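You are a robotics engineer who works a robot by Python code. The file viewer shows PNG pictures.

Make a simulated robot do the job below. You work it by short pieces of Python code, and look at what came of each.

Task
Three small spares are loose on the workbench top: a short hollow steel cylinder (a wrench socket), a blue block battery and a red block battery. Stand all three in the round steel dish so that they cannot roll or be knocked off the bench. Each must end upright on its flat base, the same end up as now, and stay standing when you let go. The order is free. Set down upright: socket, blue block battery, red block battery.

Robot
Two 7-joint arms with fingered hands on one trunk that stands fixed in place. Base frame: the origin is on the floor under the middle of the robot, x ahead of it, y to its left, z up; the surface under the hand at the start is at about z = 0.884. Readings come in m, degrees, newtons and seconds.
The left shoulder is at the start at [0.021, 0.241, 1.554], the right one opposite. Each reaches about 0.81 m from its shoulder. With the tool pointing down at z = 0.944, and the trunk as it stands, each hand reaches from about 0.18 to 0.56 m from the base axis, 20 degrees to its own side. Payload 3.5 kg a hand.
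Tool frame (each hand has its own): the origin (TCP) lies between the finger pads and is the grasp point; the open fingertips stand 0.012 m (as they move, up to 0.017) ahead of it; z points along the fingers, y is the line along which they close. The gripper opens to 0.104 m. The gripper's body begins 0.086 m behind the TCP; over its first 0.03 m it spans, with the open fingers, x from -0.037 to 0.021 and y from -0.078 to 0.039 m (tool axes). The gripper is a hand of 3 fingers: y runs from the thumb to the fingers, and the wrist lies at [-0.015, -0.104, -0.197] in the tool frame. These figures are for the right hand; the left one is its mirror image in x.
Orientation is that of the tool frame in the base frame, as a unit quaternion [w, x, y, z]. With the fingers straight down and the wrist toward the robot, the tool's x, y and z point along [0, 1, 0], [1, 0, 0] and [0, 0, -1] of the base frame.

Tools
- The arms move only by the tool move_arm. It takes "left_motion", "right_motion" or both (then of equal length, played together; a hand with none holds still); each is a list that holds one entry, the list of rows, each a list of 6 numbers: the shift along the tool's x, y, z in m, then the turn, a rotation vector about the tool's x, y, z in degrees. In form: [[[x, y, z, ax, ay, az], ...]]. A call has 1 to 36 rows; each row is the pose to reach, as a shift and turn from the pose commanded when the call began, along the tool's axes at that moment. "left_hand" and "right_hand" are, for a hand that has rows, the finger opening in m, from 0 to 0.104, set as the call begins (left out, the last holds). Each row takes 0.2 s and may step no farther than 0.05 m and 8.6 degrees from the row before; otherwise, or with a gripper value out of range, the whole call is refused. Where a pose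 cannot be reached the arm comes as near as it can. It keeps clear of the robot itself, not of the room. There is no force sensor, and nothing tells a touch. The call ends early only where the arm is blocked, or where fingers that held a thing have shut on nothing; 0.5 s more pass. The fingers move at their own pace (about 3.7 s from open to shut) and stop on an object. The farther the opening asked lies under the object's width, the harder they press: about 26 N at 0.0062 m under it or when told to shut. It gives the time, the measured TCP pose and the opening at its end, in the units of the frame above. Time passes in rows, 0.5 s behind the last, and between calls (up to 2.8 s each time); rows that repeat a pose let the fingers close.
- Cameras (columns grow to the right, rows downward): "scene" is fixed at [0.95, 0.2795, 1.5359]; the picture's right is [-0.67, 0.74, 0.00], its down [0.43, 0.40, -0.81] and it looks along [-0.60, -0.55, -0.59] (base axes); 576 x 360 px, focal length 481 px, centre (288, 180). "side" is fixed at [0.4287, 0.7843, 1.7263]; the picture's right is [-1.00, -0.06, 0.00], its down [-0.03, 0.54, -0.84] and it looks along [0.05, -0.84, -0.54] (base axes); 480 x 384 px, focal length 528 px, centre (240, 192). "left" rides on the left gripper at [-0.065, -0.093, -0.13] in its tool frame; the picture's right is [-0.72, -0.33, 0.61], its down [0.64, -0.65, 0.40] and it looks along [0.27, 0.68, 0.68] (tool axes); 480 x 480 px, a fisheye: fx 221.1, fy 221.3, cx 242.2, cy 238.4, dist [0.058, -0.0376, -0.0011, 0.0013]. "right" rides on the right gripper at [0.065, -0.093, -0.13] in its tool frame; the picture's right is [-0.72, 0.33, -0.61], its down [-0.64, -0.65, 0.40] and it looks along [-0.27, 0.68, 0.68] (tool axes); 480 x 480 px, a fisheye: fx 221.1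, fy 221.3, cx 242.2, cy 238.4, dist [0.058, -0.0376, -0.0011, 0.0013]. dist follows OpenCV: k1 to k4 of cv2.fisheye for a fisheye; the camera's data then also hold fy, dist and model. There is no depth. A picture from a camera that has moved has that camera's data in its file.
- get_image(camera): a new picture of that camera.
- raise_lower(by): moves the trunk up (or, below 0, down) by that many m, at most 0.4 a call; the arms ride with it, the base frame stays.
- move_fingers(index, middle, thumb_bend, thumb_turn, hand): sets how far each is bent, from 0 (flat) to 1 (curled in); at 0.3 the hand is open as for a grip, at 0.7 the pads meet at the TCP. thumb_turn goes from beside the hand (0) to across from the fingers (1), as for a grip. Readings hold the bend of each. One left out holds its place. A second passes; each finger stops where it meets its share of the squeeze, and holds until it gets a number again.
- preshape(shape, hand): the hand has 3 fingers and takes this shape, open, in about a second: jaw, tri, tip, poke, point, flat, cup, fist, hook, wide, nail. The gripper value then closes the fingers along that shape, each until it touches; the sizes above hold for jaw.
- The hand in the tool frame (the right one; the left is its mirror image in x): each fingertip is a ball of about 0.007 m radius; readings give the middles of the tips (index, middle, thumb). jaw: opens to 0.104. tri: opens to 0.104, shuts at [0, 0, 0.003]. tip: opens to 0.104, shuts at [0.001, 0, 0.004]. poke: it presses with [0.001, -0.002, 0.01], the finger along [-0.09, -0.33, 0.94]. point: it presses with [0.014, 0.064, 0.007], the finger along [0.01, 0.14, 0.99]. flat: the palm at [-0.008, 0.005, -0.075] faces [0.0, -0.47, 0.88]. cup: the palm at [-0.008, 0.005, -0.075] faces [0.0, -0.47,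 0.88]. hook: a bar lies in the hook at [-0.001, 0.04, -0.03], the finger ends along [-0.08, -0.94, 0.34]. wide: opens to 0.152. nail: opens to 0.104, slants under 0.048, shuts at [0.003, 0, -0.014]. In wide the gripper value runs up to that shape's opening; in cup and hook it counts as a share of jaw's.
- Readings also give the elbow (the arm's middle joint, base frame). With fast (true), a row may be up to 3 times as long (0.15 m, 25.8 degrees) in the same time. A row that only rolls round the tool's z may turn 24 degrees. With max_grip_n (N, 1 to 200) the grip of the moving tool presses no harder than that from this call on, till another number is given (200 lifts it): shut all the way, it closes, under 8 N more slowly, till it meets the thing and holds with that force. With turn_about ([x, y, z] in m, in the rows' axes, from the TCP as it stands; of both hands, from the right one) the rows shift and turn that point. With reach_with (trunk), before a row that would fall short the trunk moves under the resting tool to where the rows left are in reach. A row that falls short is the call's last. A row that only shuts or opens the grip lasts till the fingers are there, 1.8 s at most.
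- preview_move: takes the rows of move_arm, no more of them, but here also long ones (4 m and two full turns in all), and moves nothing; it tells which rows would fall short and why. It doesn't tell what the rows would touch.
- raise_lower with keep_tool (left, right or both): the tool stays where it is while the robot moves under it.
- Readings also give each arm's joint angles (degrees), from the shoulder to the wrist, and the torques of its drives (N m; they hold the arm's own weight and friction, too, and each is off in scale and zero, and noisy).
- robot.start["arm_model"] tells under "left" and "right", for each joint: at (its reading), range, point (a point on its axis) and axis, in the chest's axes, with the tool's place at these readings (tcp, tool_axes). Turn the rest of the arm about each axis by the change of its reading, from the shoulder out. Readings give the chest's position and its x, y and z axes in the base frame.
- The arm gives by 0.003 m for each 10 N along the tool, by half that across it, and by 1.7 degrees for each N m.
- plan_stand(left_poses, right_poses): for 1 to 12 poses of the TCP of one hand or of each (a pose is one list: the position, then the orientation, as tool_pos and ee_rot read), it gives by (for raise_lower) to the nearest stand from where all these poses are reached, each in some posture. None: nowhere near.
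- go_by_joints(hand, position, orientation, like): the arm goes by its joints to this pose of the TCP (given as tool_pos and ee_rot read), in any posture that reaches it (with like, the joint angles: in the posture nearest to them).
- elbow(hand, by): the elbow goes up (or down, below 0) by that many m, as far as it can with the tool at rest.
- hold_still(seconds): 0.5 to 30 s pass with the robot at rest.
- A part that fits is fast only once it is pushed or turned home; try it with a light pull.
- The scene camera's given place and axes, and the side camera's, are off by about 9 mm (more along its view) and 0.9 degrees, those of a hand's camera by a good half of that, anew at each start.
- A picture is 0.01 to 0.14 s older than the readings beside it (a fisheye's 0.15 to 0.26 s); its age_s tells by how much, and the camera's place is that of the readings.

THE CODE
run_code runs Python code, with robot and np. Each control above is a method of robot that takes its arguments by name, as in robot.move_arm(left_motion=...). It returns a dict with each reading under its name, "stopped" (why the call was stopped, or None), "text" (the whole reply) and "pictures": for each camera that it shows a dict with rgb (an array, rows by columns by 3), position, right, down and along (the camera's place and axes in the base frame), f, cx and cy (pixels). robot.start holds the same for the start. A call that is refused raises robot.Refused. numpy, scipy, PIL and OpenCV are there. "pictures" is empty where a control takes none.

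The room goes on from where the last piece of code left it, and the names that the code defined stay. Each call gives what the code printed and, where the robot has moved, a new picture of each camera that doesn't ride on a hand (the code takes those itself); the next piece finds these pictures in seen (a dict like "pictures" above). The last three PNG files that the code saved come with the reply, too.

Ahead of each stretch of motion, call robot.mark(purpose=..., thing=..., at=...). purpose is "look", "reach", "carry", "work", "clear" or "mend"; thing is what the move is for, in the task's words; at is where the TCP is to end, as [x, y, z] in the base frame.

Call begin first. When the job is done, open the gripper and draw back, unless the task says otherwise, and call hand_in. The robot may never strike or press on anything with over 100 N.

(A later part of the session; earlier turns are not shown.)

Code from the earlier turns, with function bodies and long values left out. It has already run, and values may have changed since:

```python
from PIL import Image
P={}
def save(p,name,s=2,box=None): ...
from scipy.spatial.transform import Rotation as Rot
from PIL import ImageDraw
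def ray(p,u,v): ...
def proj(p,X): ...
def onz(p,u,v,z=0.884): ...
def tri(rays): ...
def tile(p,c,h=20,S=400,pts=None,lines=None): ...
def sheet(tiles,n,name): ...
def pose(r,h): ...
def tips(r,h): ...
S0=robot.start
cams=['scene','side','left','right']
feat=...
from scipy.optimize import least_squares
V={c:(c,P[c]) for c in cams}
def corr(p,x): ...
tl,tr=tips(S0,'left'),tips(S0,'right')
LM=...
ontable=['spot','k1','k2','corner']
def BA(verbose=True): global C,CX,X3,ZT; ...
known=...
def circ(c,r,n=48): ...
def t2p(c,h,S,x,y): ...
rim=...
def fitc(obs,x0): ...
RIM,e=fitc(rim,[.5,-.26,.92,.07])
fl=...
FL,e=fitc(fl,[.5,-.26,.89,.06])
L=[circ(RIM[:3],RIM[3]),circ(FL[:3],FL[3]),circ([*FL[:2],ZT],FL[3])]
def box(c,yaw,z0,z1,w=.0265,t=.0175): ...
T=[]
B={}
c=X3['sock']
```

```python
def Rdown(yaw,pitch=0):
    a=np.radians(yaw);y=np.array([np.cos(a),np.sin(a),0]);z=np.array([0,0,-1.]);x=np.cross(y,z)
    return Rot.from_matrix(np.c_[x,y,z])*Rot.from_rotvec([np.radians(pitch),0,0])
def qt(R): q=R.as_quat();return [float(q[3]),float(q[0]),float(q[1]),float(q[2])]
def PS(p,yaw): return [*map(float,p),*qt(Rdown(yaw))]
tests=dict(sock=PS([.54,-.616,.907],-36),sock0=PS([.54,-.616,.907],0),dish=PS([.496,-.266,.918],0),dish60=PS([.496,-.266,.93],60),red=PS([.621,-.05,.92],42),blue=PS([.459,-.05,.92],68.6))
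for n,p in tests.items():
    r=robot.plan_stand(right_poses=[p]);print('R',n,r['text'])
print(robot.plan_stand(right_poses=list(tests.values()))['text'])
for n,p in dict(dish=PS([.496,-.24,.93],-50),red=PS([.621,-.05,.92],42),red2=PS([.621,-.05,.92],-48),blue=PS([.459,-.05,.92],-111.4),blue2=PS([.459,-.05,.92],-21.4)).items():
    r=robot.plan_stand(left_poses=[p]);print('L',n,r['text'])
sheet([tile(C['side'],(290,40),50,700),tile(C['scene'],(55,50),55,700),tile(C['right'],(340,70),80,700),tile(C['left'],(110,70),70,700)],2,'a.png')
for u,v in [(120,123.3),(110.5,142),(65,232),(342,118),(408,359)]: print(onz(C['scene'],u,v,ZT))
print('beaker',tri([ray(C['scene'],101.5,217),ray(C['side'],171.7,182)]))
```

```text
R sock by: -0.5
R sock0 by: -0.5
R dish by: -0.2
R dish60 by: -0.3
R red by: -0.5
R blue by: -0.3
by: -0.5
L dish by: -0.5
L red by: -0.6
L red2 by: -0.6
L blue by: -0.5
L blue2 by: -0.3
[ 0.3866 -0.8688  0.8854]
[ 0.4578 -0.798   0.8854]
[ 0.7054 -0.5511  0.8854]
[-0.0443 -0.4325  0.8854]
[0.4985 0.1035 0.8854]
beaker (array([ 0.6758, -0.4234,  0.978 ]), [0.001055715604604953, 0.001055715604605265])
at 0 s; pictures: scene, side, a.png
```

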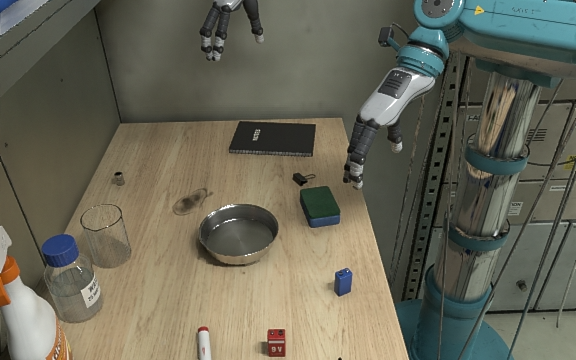

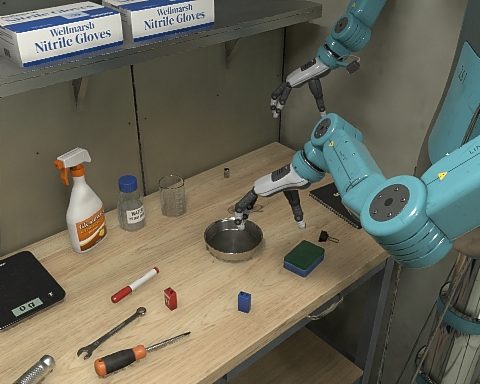

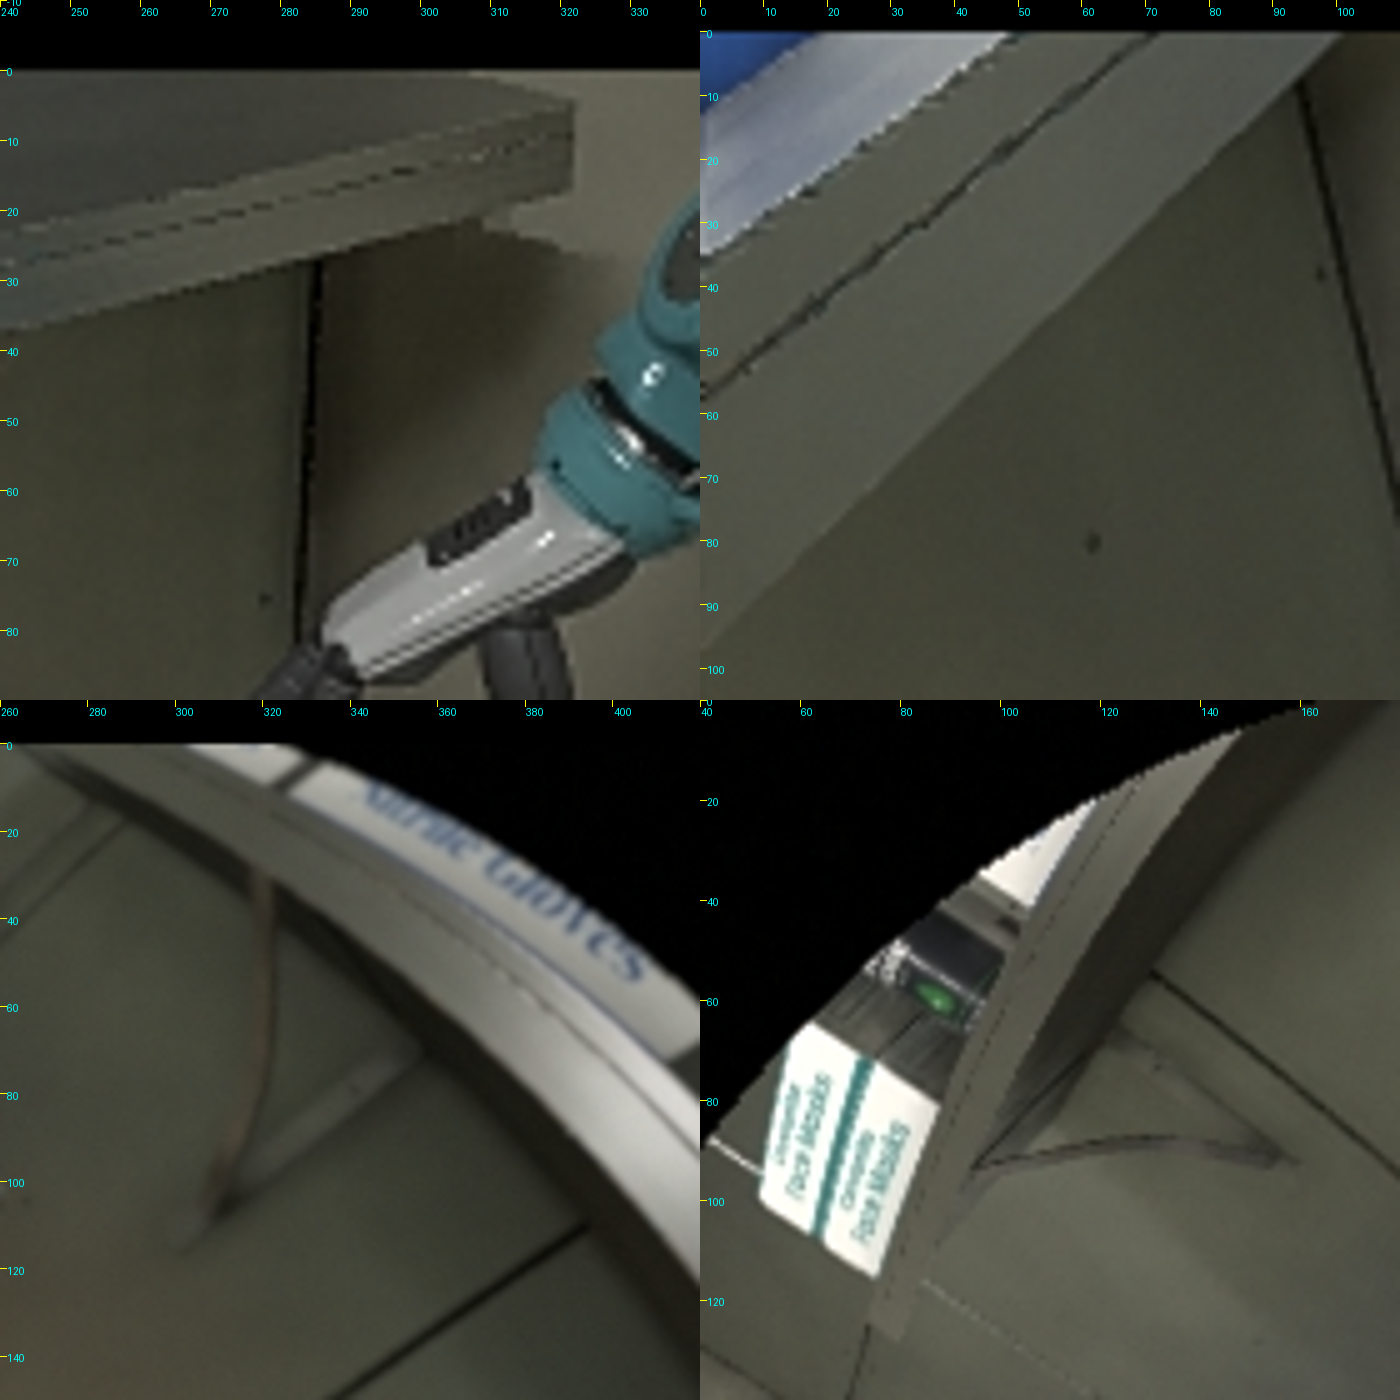

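```python
bu=np.array([0.711,0.703,0]);bu/=np.linalg.norm(bu);bn=np.array([bu[1],-bu[0],0])
print('front',bn@[.4985,.1035,0],'back',bn@[.4578,-.798,0],'sock',bn@X3['sock'],bu@X3['sock'],'end',bu@X3['corner'])
obs=[('side',(321.8,17)),('side',(240,37)),('scene',(0,96)),('scene',(100,0)),('right',(323,32)),('right',(380,75)),('left',(147,6)),('left',(96,88))]
A=[];b=[]
for v,uv in obs:
    o,d=ray(C[v],*uv);o2=np.array([o@bn,o[2]]);d2=np.array([d@bn,d[2]]);d2/=np.linalg.norm(d2);m=np.array([-d2[1],d2[0]]);A.append(m);b.append(m@o2)
SH=np.linalg.lstsq(np.array(A),np.array(b),rcond=None)[0];print('shelf n,z',SH,np.array(A)@SH-b)
def onn(p,u,v,n): o,d=ray(p,u,v);return o+d*(n-o@bn)/(d@bn)
for uv in [(227,67),(78,110)]: X=onn(C['side'],*uv,0.91);print('bracket',X,X@bu)
AM=S0['arm_model']
def FK(h,q,dz=0):
    m=AM[h];R=np.eye(3);t=np.zeros(3);pts=[]
    for i in range(7):
        p=np.array(m['point'][i]);a=np.array(m['axis'][i]);a=a/np.linalg.norm(a)
        pts.append(R@p+t);Ri=Rot.from_rotvec(a*np.radians(q[i]-m['at'][i])).as_matrix()
        t=t+R@(p-Ri@p);R=R@Ri
    Cc=np.array(S0['chest axes']).T;c=np.array(S0['chest position'])+[0,0,dz]
    return Cc@(R@np.array(m['tcp'])+t)+c,Rot.from_matrix(Cc@R@np.array(m['tool_axes']).T),np.array(pts)@Cc.T+c
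def IK(h,p,R,q0,dz=0,w=2e-5):
    rg=np.array(AM[h]['range']);q0=np.clip(q0,rg[:,0]+2.1,rg[:,1]-2.1)
    def res(q):
        a,b,_=FK(h,q,dz);return np.r_[a-p,0.2*(b*R.inv()).as_rotvec(),w*(q-q0)]
    s=least_squares(res,q0,bounds=(rg[:,0]+2,rg[:,1]-2),max_nfev=60);return s.x,np.linalg.norm(s.fun[:6])
qR0=np.array(S0['right_joint angles']);qL0=np.array(S0['left_joint angles'])
print(FK('right',qR0)[0])
TG=dict(sock=([.54,-.616,.907],-36),sock0=([.54,-.616,.907],0),dish=([.496,-.266,.918],0),dish60=([.496,-.266,.93],60),red=([.621,-.05,.92],42),red2=([.621,-.05,.92],-48),blue=([.459,-.05,.92],68.6))
for dz in [-.2,-.25,-.3,-.35,-.4,-.5]:
    for n,(p,y) in TG.items():
        q,e=IK('right',p,Rdown(y),qR0,dz);print(dz,n,np.round(q),round(e,4),FK('right',q,dz)[2][3])
```

```text
front 0.27689438326528154 back 0.8893314678532873 sock 0.8177357979784005 -0.04877725259227757 end -0.3384360714102834
shelf n,z [0.6562 1.375 ] [ 0.0018 -0.0001 -0.0007 -0.0004  0.001  -0.0034  0.0002  0.0015]
bracket [ 0.5456 -0.7403  1.1957] -0.1324990405958327
bracket [ 0.8919 -0.3979  1.1966] 0.3544304596538735
[ 0.3427 -0.4106  1.2001]
-0.2 sock [-64. 128.   0.  79.  24. -13. 134.] 0.1209 [ 0.201  -0.4765  1.4103]
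-0.2 sock0 [-64. 125.  -0.  75.  89.   8.  36.] 0.1267 [ 0.1877 -0.4874  1.4039]
-0.2 dish [-64. 145.  13. 108.   9. -23. 136.] 0.0896 [ 0.2581 -0.4075  1.4389]
-0.2 dish60 [-64. 145.  10.  98.  63.  13.  30.] 0.0853 [ 0.2576 -0.4086  1.4383]
-0.2 red [ 62.  -6. -52.  12.  69. -37. -40.] 0.0084 [ 0.2913 -0.1846  1.231 ]
-0.2 red2 [-64. 145.  35. 108.  53. -36. 138.] 0.2598 [ 0.2614 -0.3991  1.4455]
-0.2 blue [-64. 145.  27. 115. -35.  -5. 126.] 0.1608 [ 0.2605 -0.402   1.4428]
-0.25 sock [-64. 131.  -0.  75.  39. -11. 122.] 0.0831 [ 0.2102 -0.468   1.3648]
-0.25 sock0 [-64. 127.   0.  72.  67.   8.  61.] 0.0912 [ 0.1952 -0.4814  1.3575]
-0.25 dish [-64. 145.  17. 107.  19. -25. 127.] 0.0475 [ 0.2589 -0.4059  1.3898]
-0.25 dish60 [-64. 145.  13.  94.  40.  16.  54.] 0.0461 [ 0.2581 -0.4075  1.3889]
-0.25 red [-64. 145.  34. 103.  18.  -8.  95.] 0.1941 [ 0.2613 -0.3995  1.3951]
-0.25 red2 [-64. 145.  39. 107.  57. -39. 134.] 0.2317 [ 0.2617 -0.3978  1.397 ]
-0.25 blue [-64. 145.  31. 114.  -0.  -3.  93.] 0.1242 [ 0.261  -0.4006  1.3941]
-0.3 sock [-64. 133.  -0.  70.  73.  -9.  90.] 0.0483 [ 0.2191 -0.4591  1.3191]
-0.3 sock0 [-64. 129.   0.  66.  38.  13.  92.] 0.0597 [ 0.2021 -0.4755  1.3109]
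-0.3 dish [-64. 145.  23. 106.  32. -29. 113.] 0.0084 [ 0.2599 -0.4037  1.3414]
-0.3 dish60 [-64. 145.  17.  88.  19.  23.  77.] 0.0115 [ 0.2588 -0.406   1.3397]
-0.3 red [-64. 145.  38. 101.  42.  -8.  72.] 0.1642 [ 0.2616 -0.3982  1.3466]
-0.3 red2 [-64. 145.  44. 106.  60. -43. 131.] 0.2071 [ 0.2619 -0.3964  1.3488]
-0.3 blue [-64. 145.  36. 113.  77.  -4.  18.] 0.0909 [ 0.2614 -0.3989  1.3458]
-0.35 sock [-64. 136.   0.  63. 122. -12.  42.] 0.0184 [ 0.2269 -0.4506  1.2729]
-0.35 sock0 [-64. 130.   0.  58.  23.  21. 110.] 0.0338 [ 0.2085 -0.4697  1.264 ]
-0.35 dish [-57. 145.  23. 109.  44. -30. 103.] 0.0 [ 0.2469 -0.4037  1.3212]
-0.35 dish60 [-60. 143.  20.  87.   3.  28.  93.] 0.0 [ 0.2471 -0.4133  1.306 ]
-0.35 red [-64. 145.  43.  99.  65. -10.  49.] 0.138 [ 0.2618 -0.3968  1.2983]
-0.35 red2 [-64. 145.  49. 105.  63. -47. 127.] 0.1863 [ 0.262  -0.395   1.3009]
-0.35 blue [-64. 145.  42. 111. 102. -10.  -5.] 0.0619 [ 0.2618 -0.3969  1.2982]
-0.4 sock [-64. 129.  18.  56. 114. -28.  35.] 0.0002 [ 0.2093 -0.4684  1.216 ]
-0.4 sock0 [-64. 132.   0.  49.  15.  32. 120.] 0.0148 [ 0.2145 -0.4638  1.2169]
-0.4 dish [-48. 145.  21. 111.  58. -29.  93.] 0.0 [ 0.226  -0.4042  1.3045]
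-0.4 dish60 [-51. 144.  17.  89.   2.  32.  97.] 0.0 [ 0.2327 -0.4092  1.2887]
-0.4 red [-64. 145.  48.  97.  82. -14.  32.] 0.1163 [ 0.262  -0.3953  1.2505]
-0.4 red2 [-64. 145.  55. 104.  66. -52. 123.] 0.1697 [ 0.2619 -0.3936  1.2533]
-0.4 blue [-64. 145.  50. 108. 111. -19. -11.] 0.0388 [ 0.262  -0.3948  1.2512]
-0.5 sock [-57. 122.  39.  56.  97. -49.  33.] 0.0001 [ 0.1799 -0.4859  1.1303]
-0.5 sock0 [-61. 136.  -3.  33.  11.  52. 129.] 0.0001 [ 0.2222 -0.4518  1.1324]
-0.5 dish [-36. 140.  28. 110.  85. -38.  65.] 0.0 [ 0.1817 -0.4242  1.2328]
-0.5 dish60 [-39. 145.  17.  87.  -4.  43. 109.] 0.0 [ 0.2008 -0.406   1.2323]
-0.5 red [-64. 145.  60.  91.  99. -26.  16.] 0.0886 [ 0.2617 -0.3923  1.1559]
-0.5 red2 [-64. 145.  67. 100.  70. -63. 115.] 0.1496 [ 0.2611 -0.3912  1.1588]
-0.5 blue [-64. 145.  67. 101. -63.  40. 168.] 0.0133 [ 0.2612 -0.3912  1.1588]
at 0 s; pictures: none, as the robot has not moved
```

```python
rng=np.random.default_rng(0)
def allIK(h,p,R,dz,n=12):
    rg=np.array(AM[h]['range']);out=[]
    for _ in range(n):
        q0=rng.uniform(rg[:,0]*.7,rg[:,1]*.7);q0[0]=rng.uniform(20,90);q0[1]=rng.uniform(10,60)
        q,e=IK(h,p,R,q0,dz,w=5e-6)
        if e<5e-4: out.append((min((q-rg[:,0]).min(),(rg[:,1]-q).min()),q))
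    return sorted(out,key=lambda a:-a[0])
for dz in [-.25,-.3,-.35]:
    for n,(p,y) in TG.items():
        o=allIK('right',p,Rdown(y),dz,8)
        for m,q in o[:3]: print(dz,n,round(m),np.round(q),FK('right',q,dz)[2][3])
```

```text
-0.25 sock 30 [ 64.  50. -86.  32.  77. -32.  29.] [ 0.2143 -0.4526  1.2107]
-0.25 sock 30 [ 48.  29.  28.  32.  -2. -49.  -4.] [ 0.2301 -0.396   1.1518]
-0.25 sock 30 [ 50.  26.  37.  32.  -9. -49.  -7.] [ 0.2362 -0.389   1.1532]
-0.25 dish 44 [ 47.  51. -68. 100.  32. -58.  56.] [ 0.1807 -0.4574  1.168 ]
-0.25 dish 44 [ 34.  46. -49. 100.  29. -63.  46.] [ 0.1624 -0.4412  1.1286]
-0.25 dish 40 [  75.   52. -107.  100.   34.  -47.   76.] [ 0.219  -0.4601  1.2438]
-0.25 dish60 49 [ 38.  42. -38.  78.  79. -66. -47.] [ 0.1844 -0.4279  1.1331]
-0.25 dish60 43 [ 71.  52. -95.  78. -68.  39. 129.] [ 0.2167 -0.4596  1.2349]
-0.25 dish60 42 [ 34.  36. -26.  78.  71. -73. -49.] [ 0.1809 -0.4069  1.1095]
-0.25 red 26 [ 69.   3. -83.  30.  89. -39. -23.] [ 0.304  -0.2282  1.199 ]
-0.25 red 26 [ 66.   3. -71.  30.  77. -42. -23.] [ 0.3005 -0.2261  1.1903]
-0.25 red 21 [  59.   -2.  -38.   30. -132.   51.  151.] [ 0.2902 -0.2102  1.1703]
-0.25 blue 50 [ 50.  27. -67.  86.  68. -55. -21.] [ 0.2428 -0.3555  1.1347]
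-0.25 blue 41 [ 36.  18. -42.  86.  55. -70. -31.] [ 0.2092 -0.3139  1.0797]
-0.25 blue 38 [ 34.  15. -38.  86.  52. -73. -33.] [ 0.2033 -0.3029  1.0716]
-0.3 sock 43 [ 47.  48. -27.  45.  39. -53.  22.] [ 0.1905 -0.4569  1.1295]
-0.3 sock 43 [ 50.  51. -37.  45.  45. -51.  25.] [ 0.1888 -0.464   1.1403]
-0.3 sock 43 [ 44.  41.  -6.  45.  25. -58.  14.] [ 0.1989 -0.4366  1.1093]
-0.3 dish 39 [ 51.  54. -66. 105.  37. -64.  55.] [ 0.1834 -0.4668  1.138 ]
-0.3 dish 39 [ 44.  51. -56. 105.  35. -67.  50.] [ 0.1757 -0.4592  1.1151]
-0.3 dish 39 [ 33.  44. -39. 105.  31. -73.  40.] [ 0.1626 -0.4365  1.0734]
-0.3 dish60 50 [ 46.  48. -46.  83.  85. -65. -41.] [ 0.1908 -0.4505  1.1194]
-0.3 dish60 44 [ 41.  44. -36.  83.  79. -71. -42.] [ 0.1884 -0.4375  1.0984]
-0.3 dish60 39 [  86.   54. -108.   83.  -61.   39.  132.] [ 0.2183 -0.4678  1.2307]
-0.3 red 26 [ 61.   3. -44.  43.  50. -58. -20.] [ 0.2939 -0.2354  1.1245]
-0.3 red 23 [ 59.   0. -34.  43.  42. -61. -23.] [ 0.2897 -0.2246  1.1168]
-0.3 red 17 [ 56.  -6. -17.  43.  28. -65. -29.] [ 0.2828 -0.2019  1.1082]
-0.3 blue 52 [ 57.  30. -68.  92.  71. -58. -16.] [ 0.2552 -0.3672  1.1118]
-0.3 blue 31 [ 34.  12. -30.  92.  49. -84. -31.] [ 0.2087 -0.2872  1.0221]
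-0.35 sock 50 [ 53.  56. -39.  52.  47. -58.  27.] [ 0.1811 -0.4784  1.1101]
-0.35 sock 50 [ 55.  57. -45.  52.  50. -56.  29.] [ 0.1803 -0.4818  1.1174]
-0.35 sock 47 [ 45.  39.   4.  52.  18. -68.  10.] [ 0.2047 -0.4327  1.0614]
-0.35 sock0 22 [ 78.  54. -94.  24. -56.  48. 137.] [ 0.2156 -0.4668  1.1591]
-0.35 sock0 22 [ 61.  46. -15.  24.  58. -61. -42.] [ 0.2205 -0.4533  1.1267]
-0.35 sock0 22 [ 61.  46. -13.  24.  56. -62. -43.] [ 0.2212 -0.4525  1.1261]
-0.35 dish 35 [ 72.  58. -85. 109.  46. -63.  61.] [ 0.1975 -0.4796  1.151 ]
-0.35 dish 35 [ 52.  54. -58. 109.  41. -72.  51.] [ 0.1849 -0.4686  1.0938]
-0.35 dish 35 [ 42.  49. -44. 109.  38. -77.  44.] [ 0.1782 -0.453   1.0584]
-0.35 dish60 30 [ 73.  57. -80.  87. -77.  54. 142.] [ 0.2022 -0.4769  1.1553]
-0.35 dish60 30 [ 70.  56. -75.  87. -79.  56. 142.] [ 0.2008 -0.4758  1.1456]
-0.35 dish60 29 [ 65.  56. -68.  87. -82.  59. 143.] [ 0.1994 -0.4737  1.1339]
-0.35 red 33 [ 71.  10. -65.  49.  67. -56.  -9.] [ 0.3088 -0.2669  1.116 ]
-0.35 red 32 [ 69.   9. -61.  49.  64. -58. -10.] [ 0.3074 -0.2643  1.1111]
-0.35 red 30 [ 66.   7. -50.  49.  55. -62. -13.] [ 0.3027 -0.2536  1.0958]
-0.35 blue 48 [ 80.  34. -93.  96.  86. -46.  -8.] [ 0.2824 -0.384   1.157 ]
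-0.35 blue 45 [ 54.  27. -56.  96.  68. -70. -15.] [ 0.255  -0.3574  1.0535]
-0.35 blue 38 [ 48.  23. -46.  96.  63. -77. -18.] [ 0.2457 -0.3387  1.028 ]
at 0 s; pictures: none, as the robot has not moved
```

```python
obs=[('scene',(121,122)),('scene',(94.3,8)),('side',(279.3,140)),('side',(285.5,28)),('right',(300,395.7)),('right',(400,391))]
A=[];b=[]
for v,uv in obs:
    o,d=ray(C[v],*uv);d2=d[:2]/np.linalg.norm(d[:2]);m=np.array([-d2[1],d2[0]]);A.append(m);b.append(m@o[:2])
W=np.linalg.lstsq(np.array(A),np.array(b),rcond=None)[0];print('corner',W,'u',W@bu[:2],'n',W@bn[:2],np.array(A)@W-b)
X=onn(C['side'],321.8,17,SH[0]);print('shelf end',X,X@bu)
print('elbow u',np.array(S0['right_elbow'])@bu)
save(P['side'],'a.png',5,(260,0,480,270));save(P['scene'],'b.png',4,(300,0,576,360));save(P['right'],'c.png',4,(100,300,480,480))
```

```text
corner [ 0.3725 -0.8899] u -0.36079174208235115 n 0.8946538421681258 [-0.0001 -0.0003 -0.0003  0.0013 -0.0002 -0.0004]
shelf end [ 0.2854 -0.6406  1.3731] -0.24749419139352852
elbow u -0.29716351978343897
at 0 s; pictures: a.png, b.png, c.png
```

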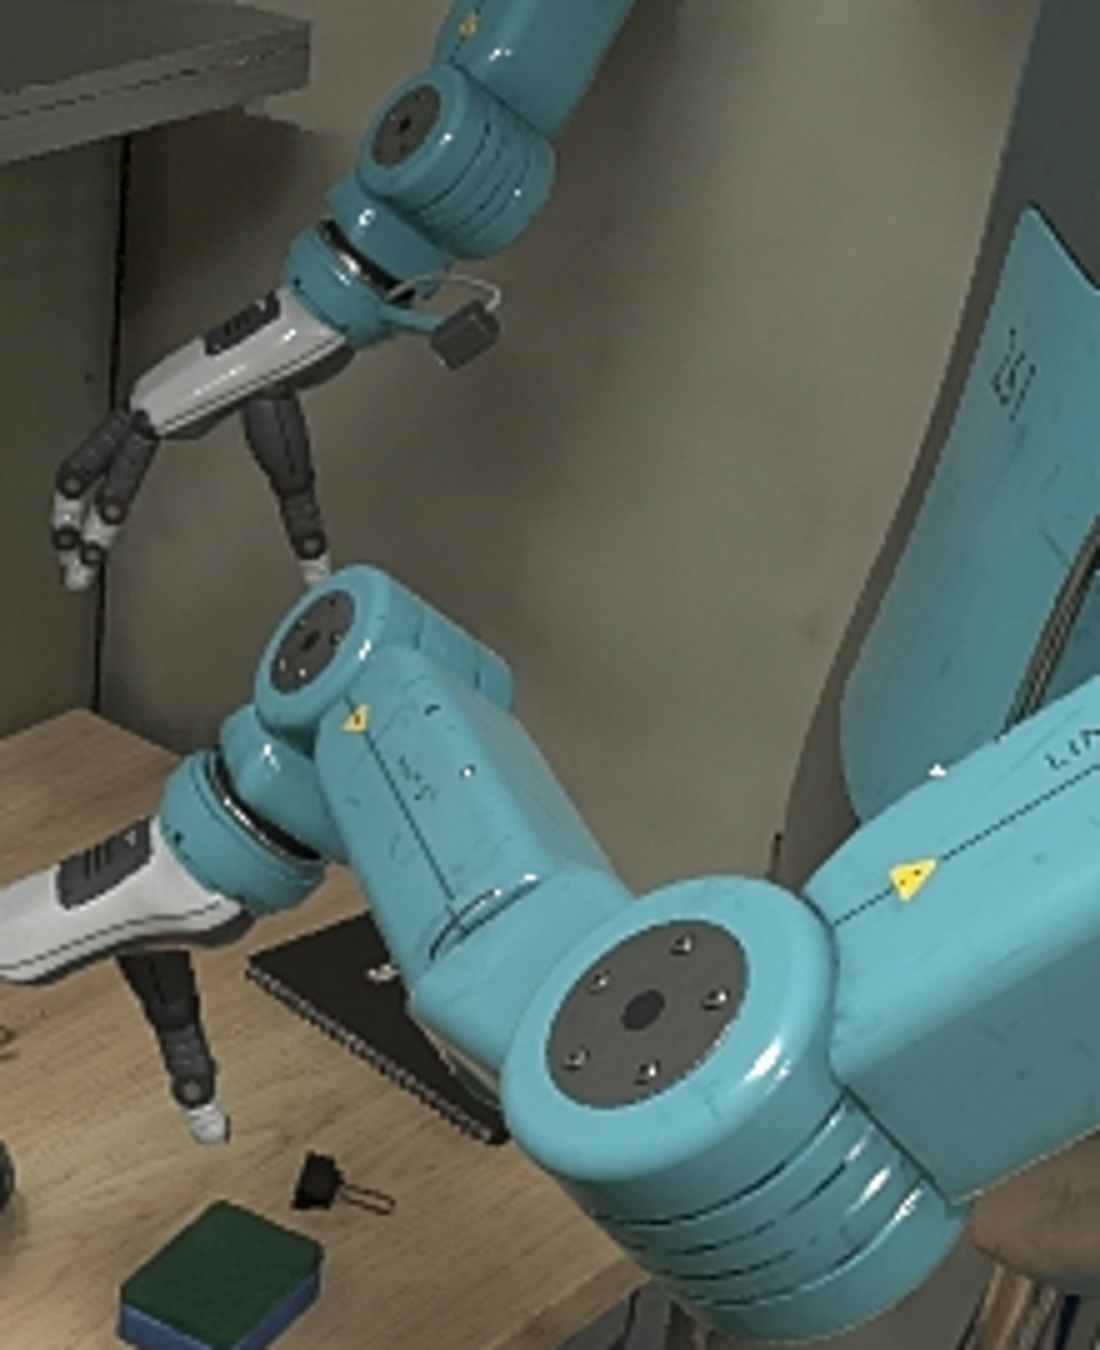

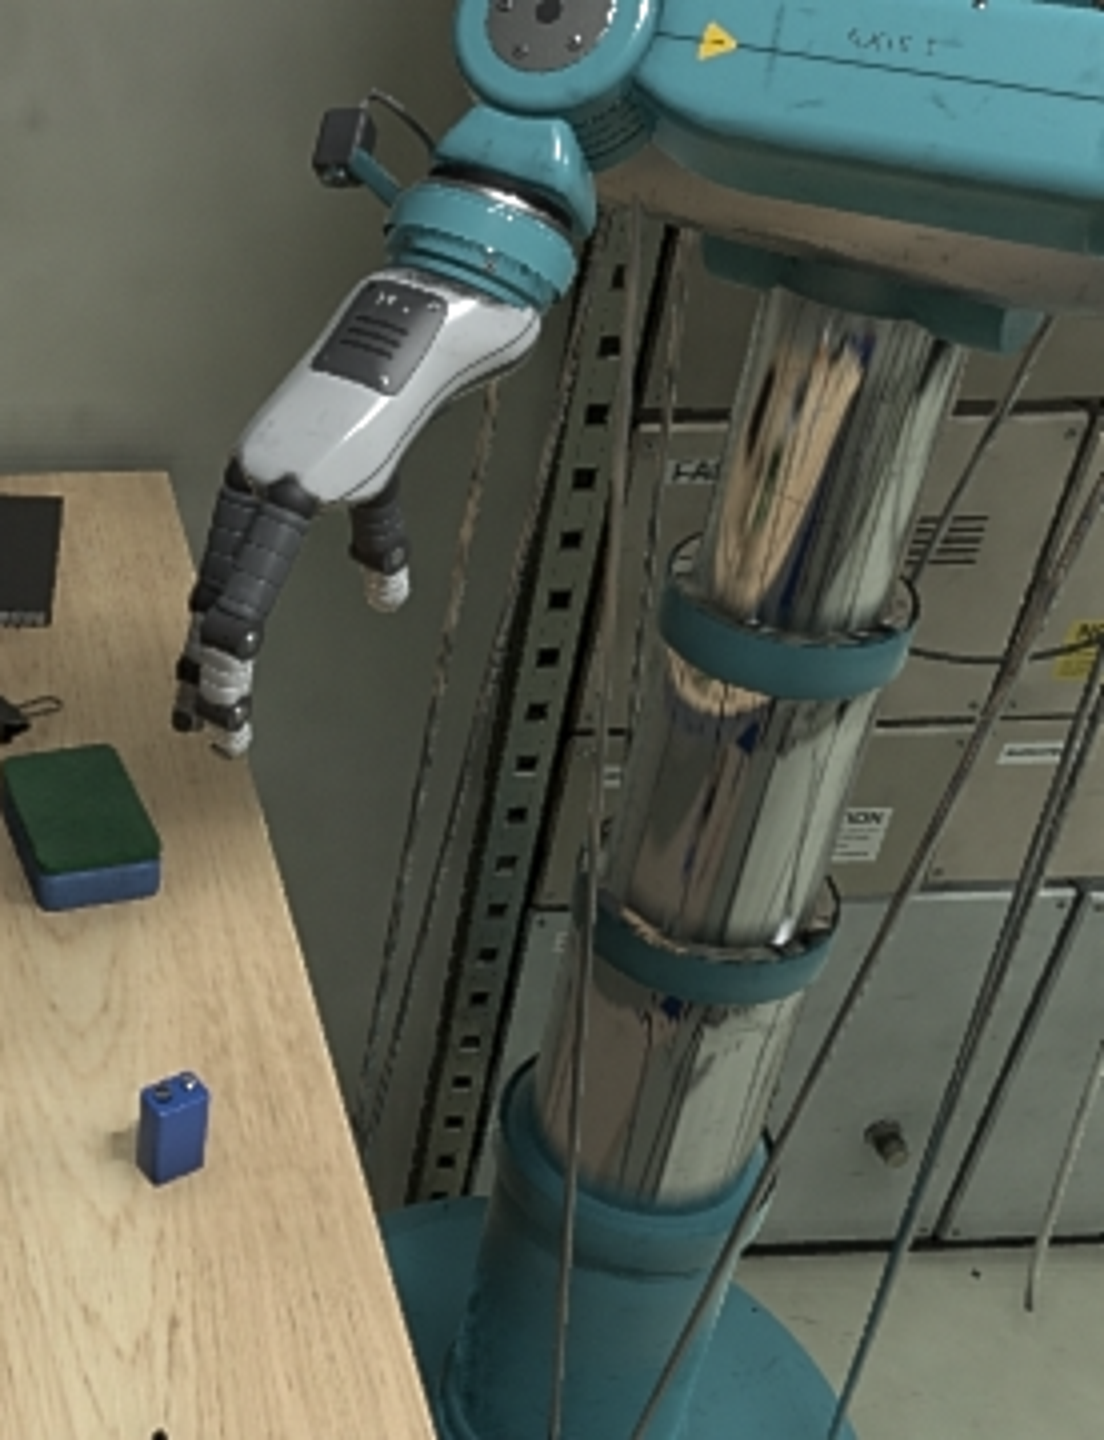

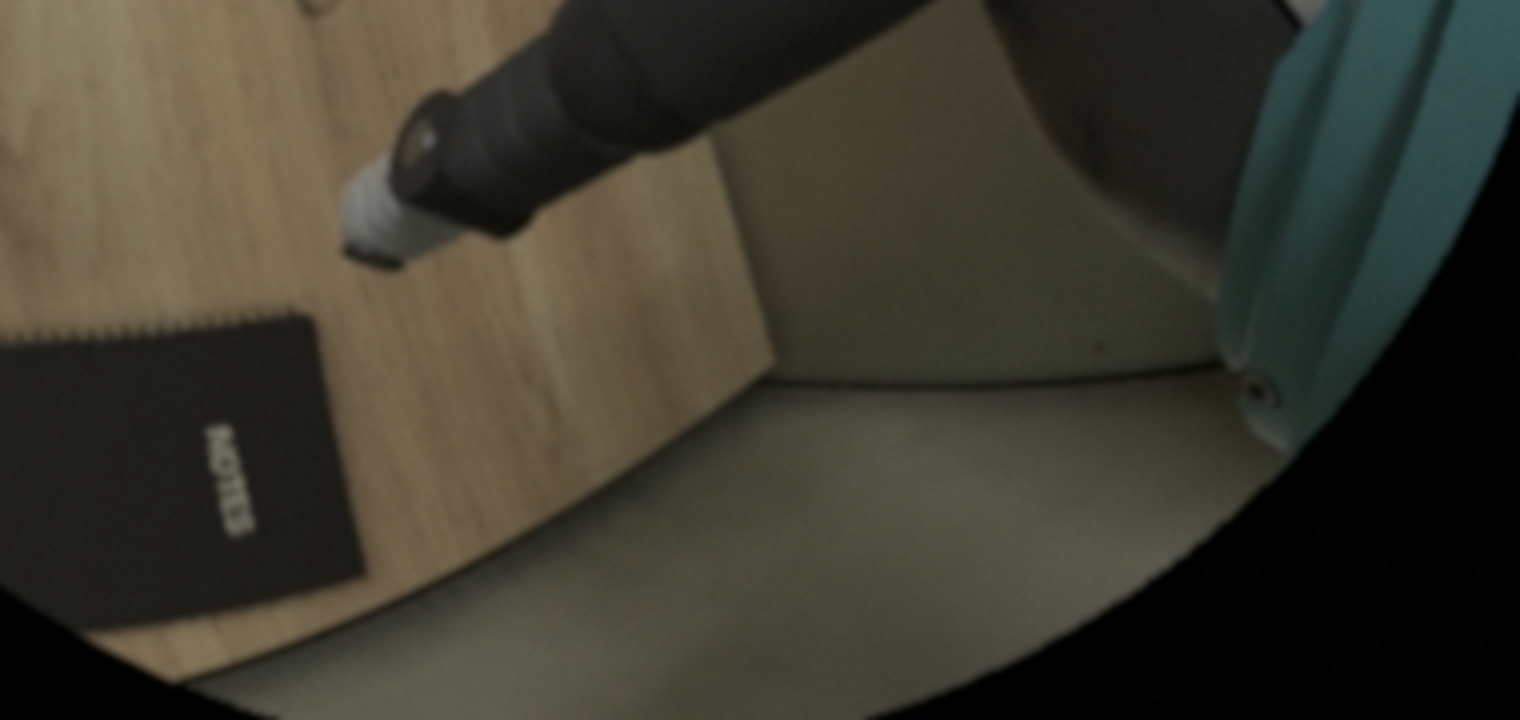

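```python
for uv in [(490,313.5),(575,310.5)]:
    X=onz(C['scene'],*uv,0);print(X,X@bu,X@bn)
for uv in [(132,66),(145,195)]:
    X=onn(C['side'],*uv,0.895);print('seam',X,X@bu)
def UN(u,n,z): return bu*u+bn*n+np.array([0,0,z])
Ls=[np.array([UN(u,n,z) for n in np.linspace(-1,.895,60)]) for u,z in [(-.361,0),(-.361,.885),(-.361,1.375)]]
def over(p,lines,name,s=2):
    im=Image.fromarray(np.array(p['rgb']).astype(np.uint8));im=im.resize((im.width*s,im.height*s),Image.BICUBIC);d=ImageDraw.Draw(im)
    for L in lines: d.line([tuple(q*s) for q in proj(p,L)],fill='lime')
    im.save(name)
over(C['scene'],Ls,'a.png');over(C['side'],Ls,'b.png');over(C['left'],Ls,'c.png')
```

```text
[-0.5037  0.0066  0.    ] -0.3534961996572019 -0.3588223608054409
[-0.7415  0.2473  0.    ] -0.35337432322679374 -0.6971768409881186
seam [ 0.7702 -0.4971  1.2778] 0.19812303703539552
seam [ 0.7724 -0.4949  0.8867] 0.20123398619927343
at 0 s; pictures: a.png, b.png, c.png
```

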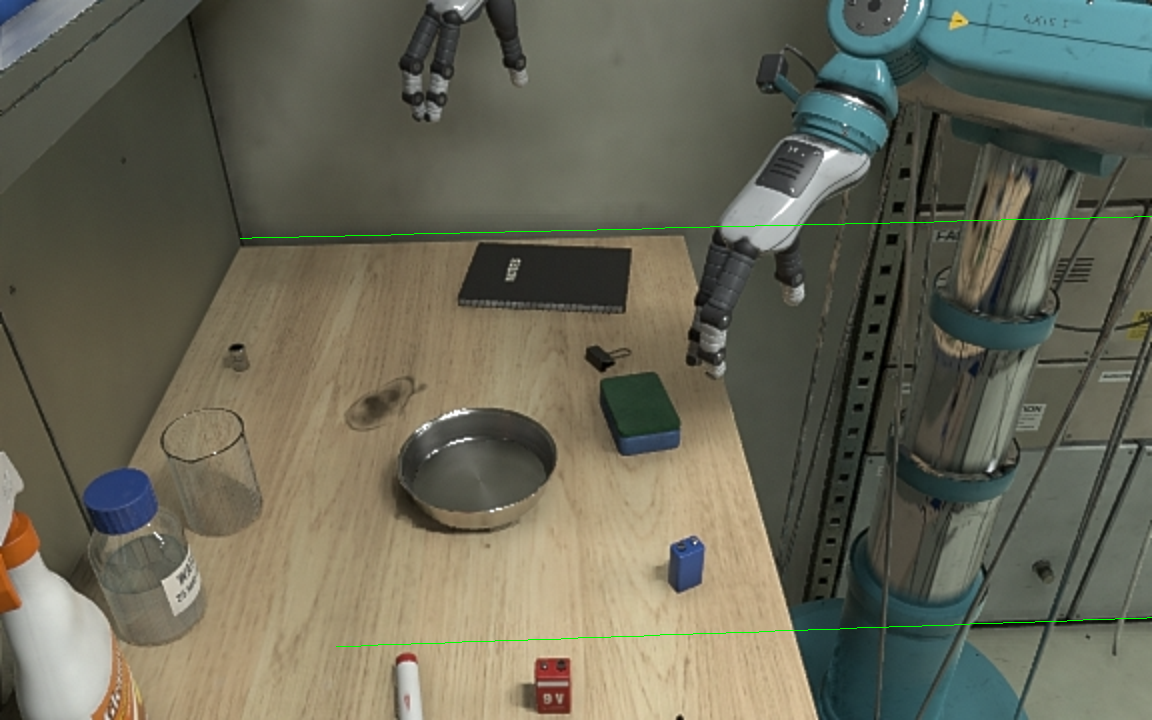

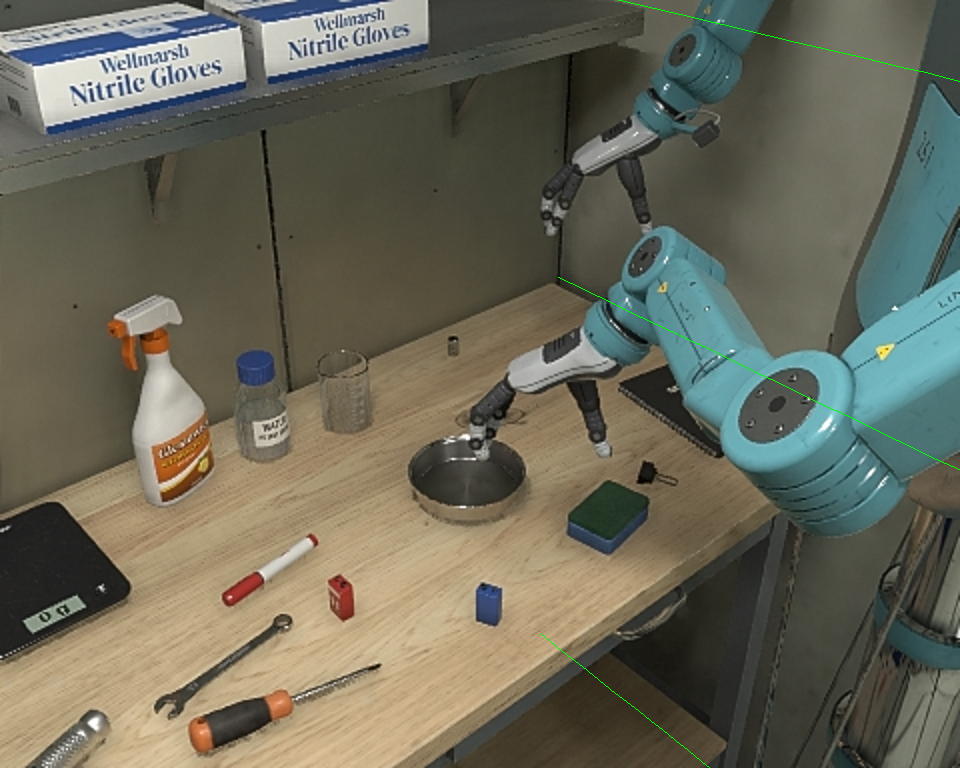

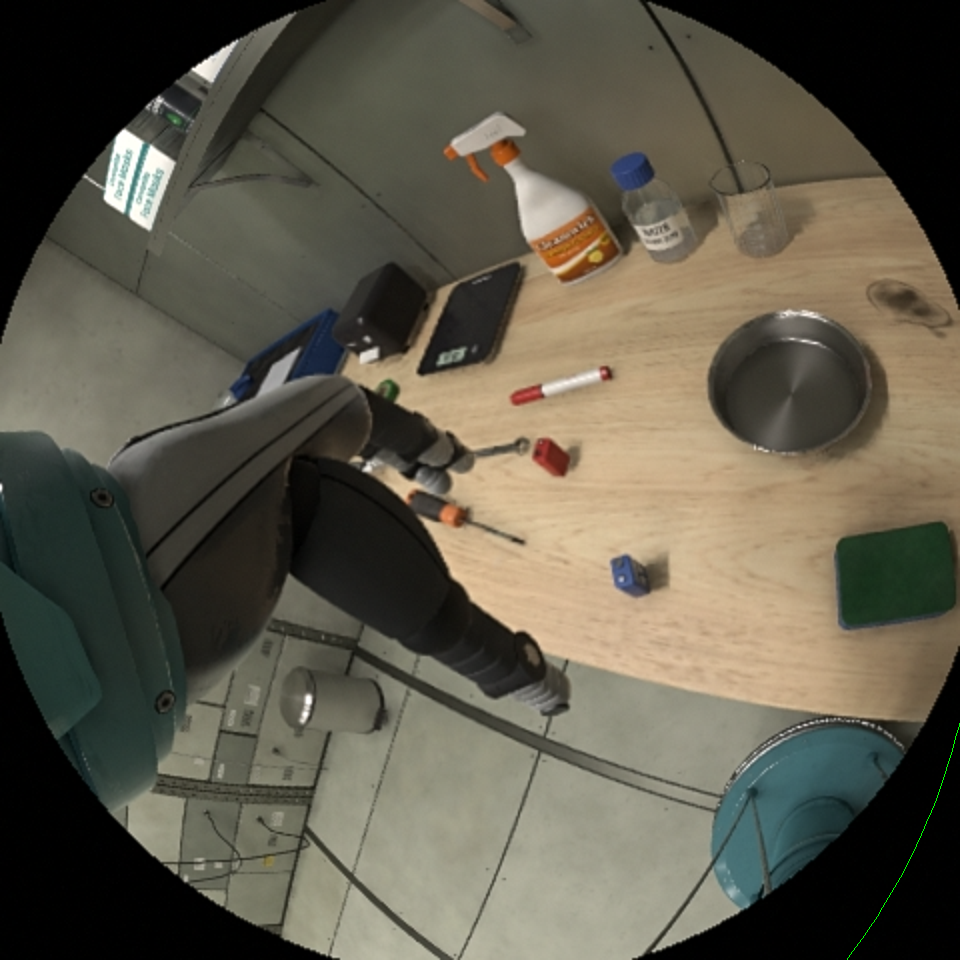

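```python
import time
t=time.time()
for x in [.4,.5,.55,.6,.65,.7,.72,.75,.8,.85,.9,1.0]:
    r=robot.plan_stand(left_poses=[PS([x,.226,.92],0)]);print(x,r['text'],round(time.time()-t,1))
print({k:v for k,v in r.items() if k!='pictures'})
def rows_to(p0,R0,poses):
    return [[*map(float,R0.inv().apply(np.array(p)-p0)),*map(float,np.degrees((R0.inv()*R).as_rotvec()))] for p,R in poses]
pR,RR=pose(S0,'right');pL,RL=pose(S0,'left')
print(robot.preview_move(right_motion=[rows_to(pR,RR,[([.54,-.616,.907],Rdown(-36))])])['text'])
print(robot.preview_move(left_motion=[rows_to(pL,RL,[([.621,-.05,.92],Rdown(42))])])['text'])
print(robot.preview_move(left_motion=[rows_to(pL,RL,[([.496,-.25,.93],Rdown(-45))])])['text'])
```

```text
0.4 by: -0.1 0.1
0.5 by: -0.2 0.3
0.55 by: -0.3 0.4
0.6 by: -0.3 0.6
0.65 by: -0.4 0.7
0.7 by: -0.6 0.9
0.72 by: -0.6 1.0
0.75 by: -0.6 1.1
0.8 by: None 1.3
0.85 by: None 1.4
0.9 by: None 1.5
1.0 by: None 1.7
{'stopped': None, 'text': 'by: None', 'by': None}
right hand would fall short: row 1 (row 1: the arm is stretched; short by 0.125 m and 11.0 degrees; the last pose is in reach with the trunk moved by -0.3 m; with reach_with the robot looks for a place from which the rows are in reach)
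right fingertips at the last pose, as now bent (base frame): [[0.592, -0.647, 0.904], [0.582, -0.661, 0.903], [0.493, -0.583, 0.906]]
left hand would fall short: row 1 (row 1: the arm is stretched; short by 0.174 m and 25.0 degrees; the last pose is in reach with the trunk moved by -0.4 m; with reach_with the robot looks for a place from which the rows are in reach)
left fingertips at the last pose, as now bent (base frame): [[0.668, -0.017, 0.917], [0.658, -0.003, 0.916], [0.577, -0.09, 0.918]]
left hand would fall short: row 1 (row 1: the arm would meet the robot's body; short by 0.162 m and 24.0 degrees; the last pose is in reach with the trunk moved by -0.4 m; with reach_with the robot looks for a place from which the rows are in reach)
left fingertips at the last pose, as now bent (base frame): [[0.533, -0.296, 0.927], [0.546, -0.285, 0.926], [0.454, -0.209, 0.928]]
at 0 s; pictures: scene, side
```

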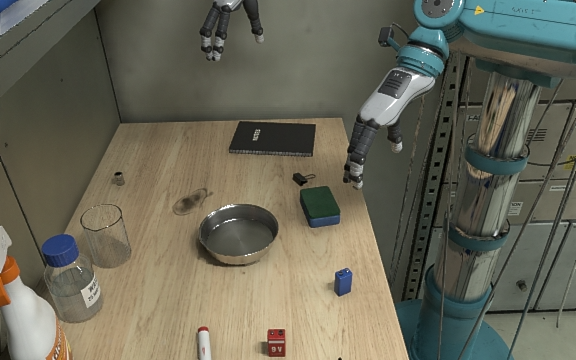

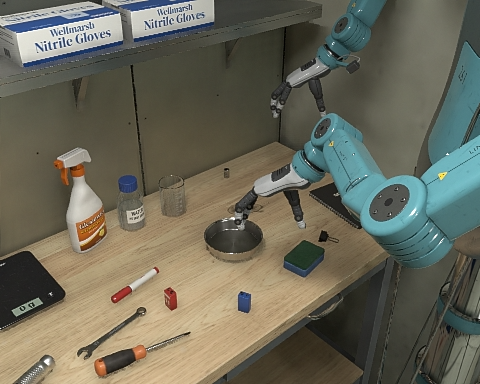

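```python
import re
def need(x,z):
    t=robot.preview_move(left_motion=[rows_to(pL,RL,[([x,.226,z],Rdown(0))])])['text']
    m=re.search(r'trunk moved by (-?[\d.]+)',t)
    if 'fall short' not in t: return 0,t
    if m: return float(m.group(1)),t
    if 'posture' in t and 'no ' not in t: return 0,t
    return -9,t
t0=time.time()
for z in [.92,.7]:
    out=[]
    for x in np.arange(.44,.92,.02):
        d,t=need(x,z);out.append((round(x,2),d))
    print(z,out,t,time.time()-t0)
```

```text
0.92 [(np.float64(0.44), 0), (np.float64(0.46), 0), (np.float64(0.48), 0), (np.float64(0.5), 0), (np.float64(0.52), -0.1), (np.float64(0.54), -0.1), (np.float64(0.56), -0.15), (np.float64(0.58), -0.15), (np.float64(0.6), -0.2), (np.float64(0.62), -0.2), (np.float64(0.64), -0.25), (np.float64(0.66), -0.3), (np.float64(0.68), -0.3), (np.float64(0.7), -0.35), (np.float64(0.72), -0.4), (np.float64(0.74), -0.45), (np.float64(0.76), -0.5), (np.float64(0.78), -0.45), (np.float64(0.8), -0.5), (np.float64(0.82), -0.6), (np.float64(0.84), -9), (np.float64(0.86), -9), (np.float64(0.88), -9), (np.float64(0.9), -9)] left hand would fall short: row 1 (row 1: the arm is stretched; short by 0.375 m and 0.0 degrees; no clear posture reaches the last pose from here; with reach_with the robot looks for a place from which the rows are in reach)
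left fingertips at the last pose, as now bent (base frame): [[0.958, 0.219, 0.917], [0.959, 0.236, 0.916], [0.841, 0.225, 0.918]] 12.528652429580688
0.7 [(np.float64(0.44), -0.25), (np.float64(0.46), -0.25), (np.float64(0.48), -0.25), (np.float64(0.5), -0.25), (np.float64(0.52), -0.3), (np.float64(0.54), -0.3), (np.float64(0.56), -0.3), (np.float64(0.58), -0.35), (np.float64(0.6), -0.35), (np.float64(0.62), -0.4), (np.float64(0.64), -0.4), (np.float64(0.66), -0.4), (np.float64(0.68), -0.45), (np.float64(0.7), -0.45), (np.float64(0.72), -0.5), (np.float64(0.74), -0.5), (np.float64(0.76), -0.55), (np.float64(0.78), -0.6), (np.float64(0.8), -0.6), (np.float64(0.82), -0.55), (np.float64(0.84), -0.6), (np.float64(0.86), -9), (np.float64(0.88), -9), (np.float64(0.9), -9)] left hand would fall short: row 1 (row 1: the arm is stretched; short by 0.505 m and 0.0 degrees; no clear posture reaches the last pose from here; with reach_with the robot looks for a place from which the rows are in reach)
left fingertips at the last pose, as now bent (base frame): [[0.958, 0.219, 0.697], [0.959, 0.236, 0.696], [0.841, 0.225, 0.698]] 26.437708616256714
at 0 s; pictures: scene, side
```

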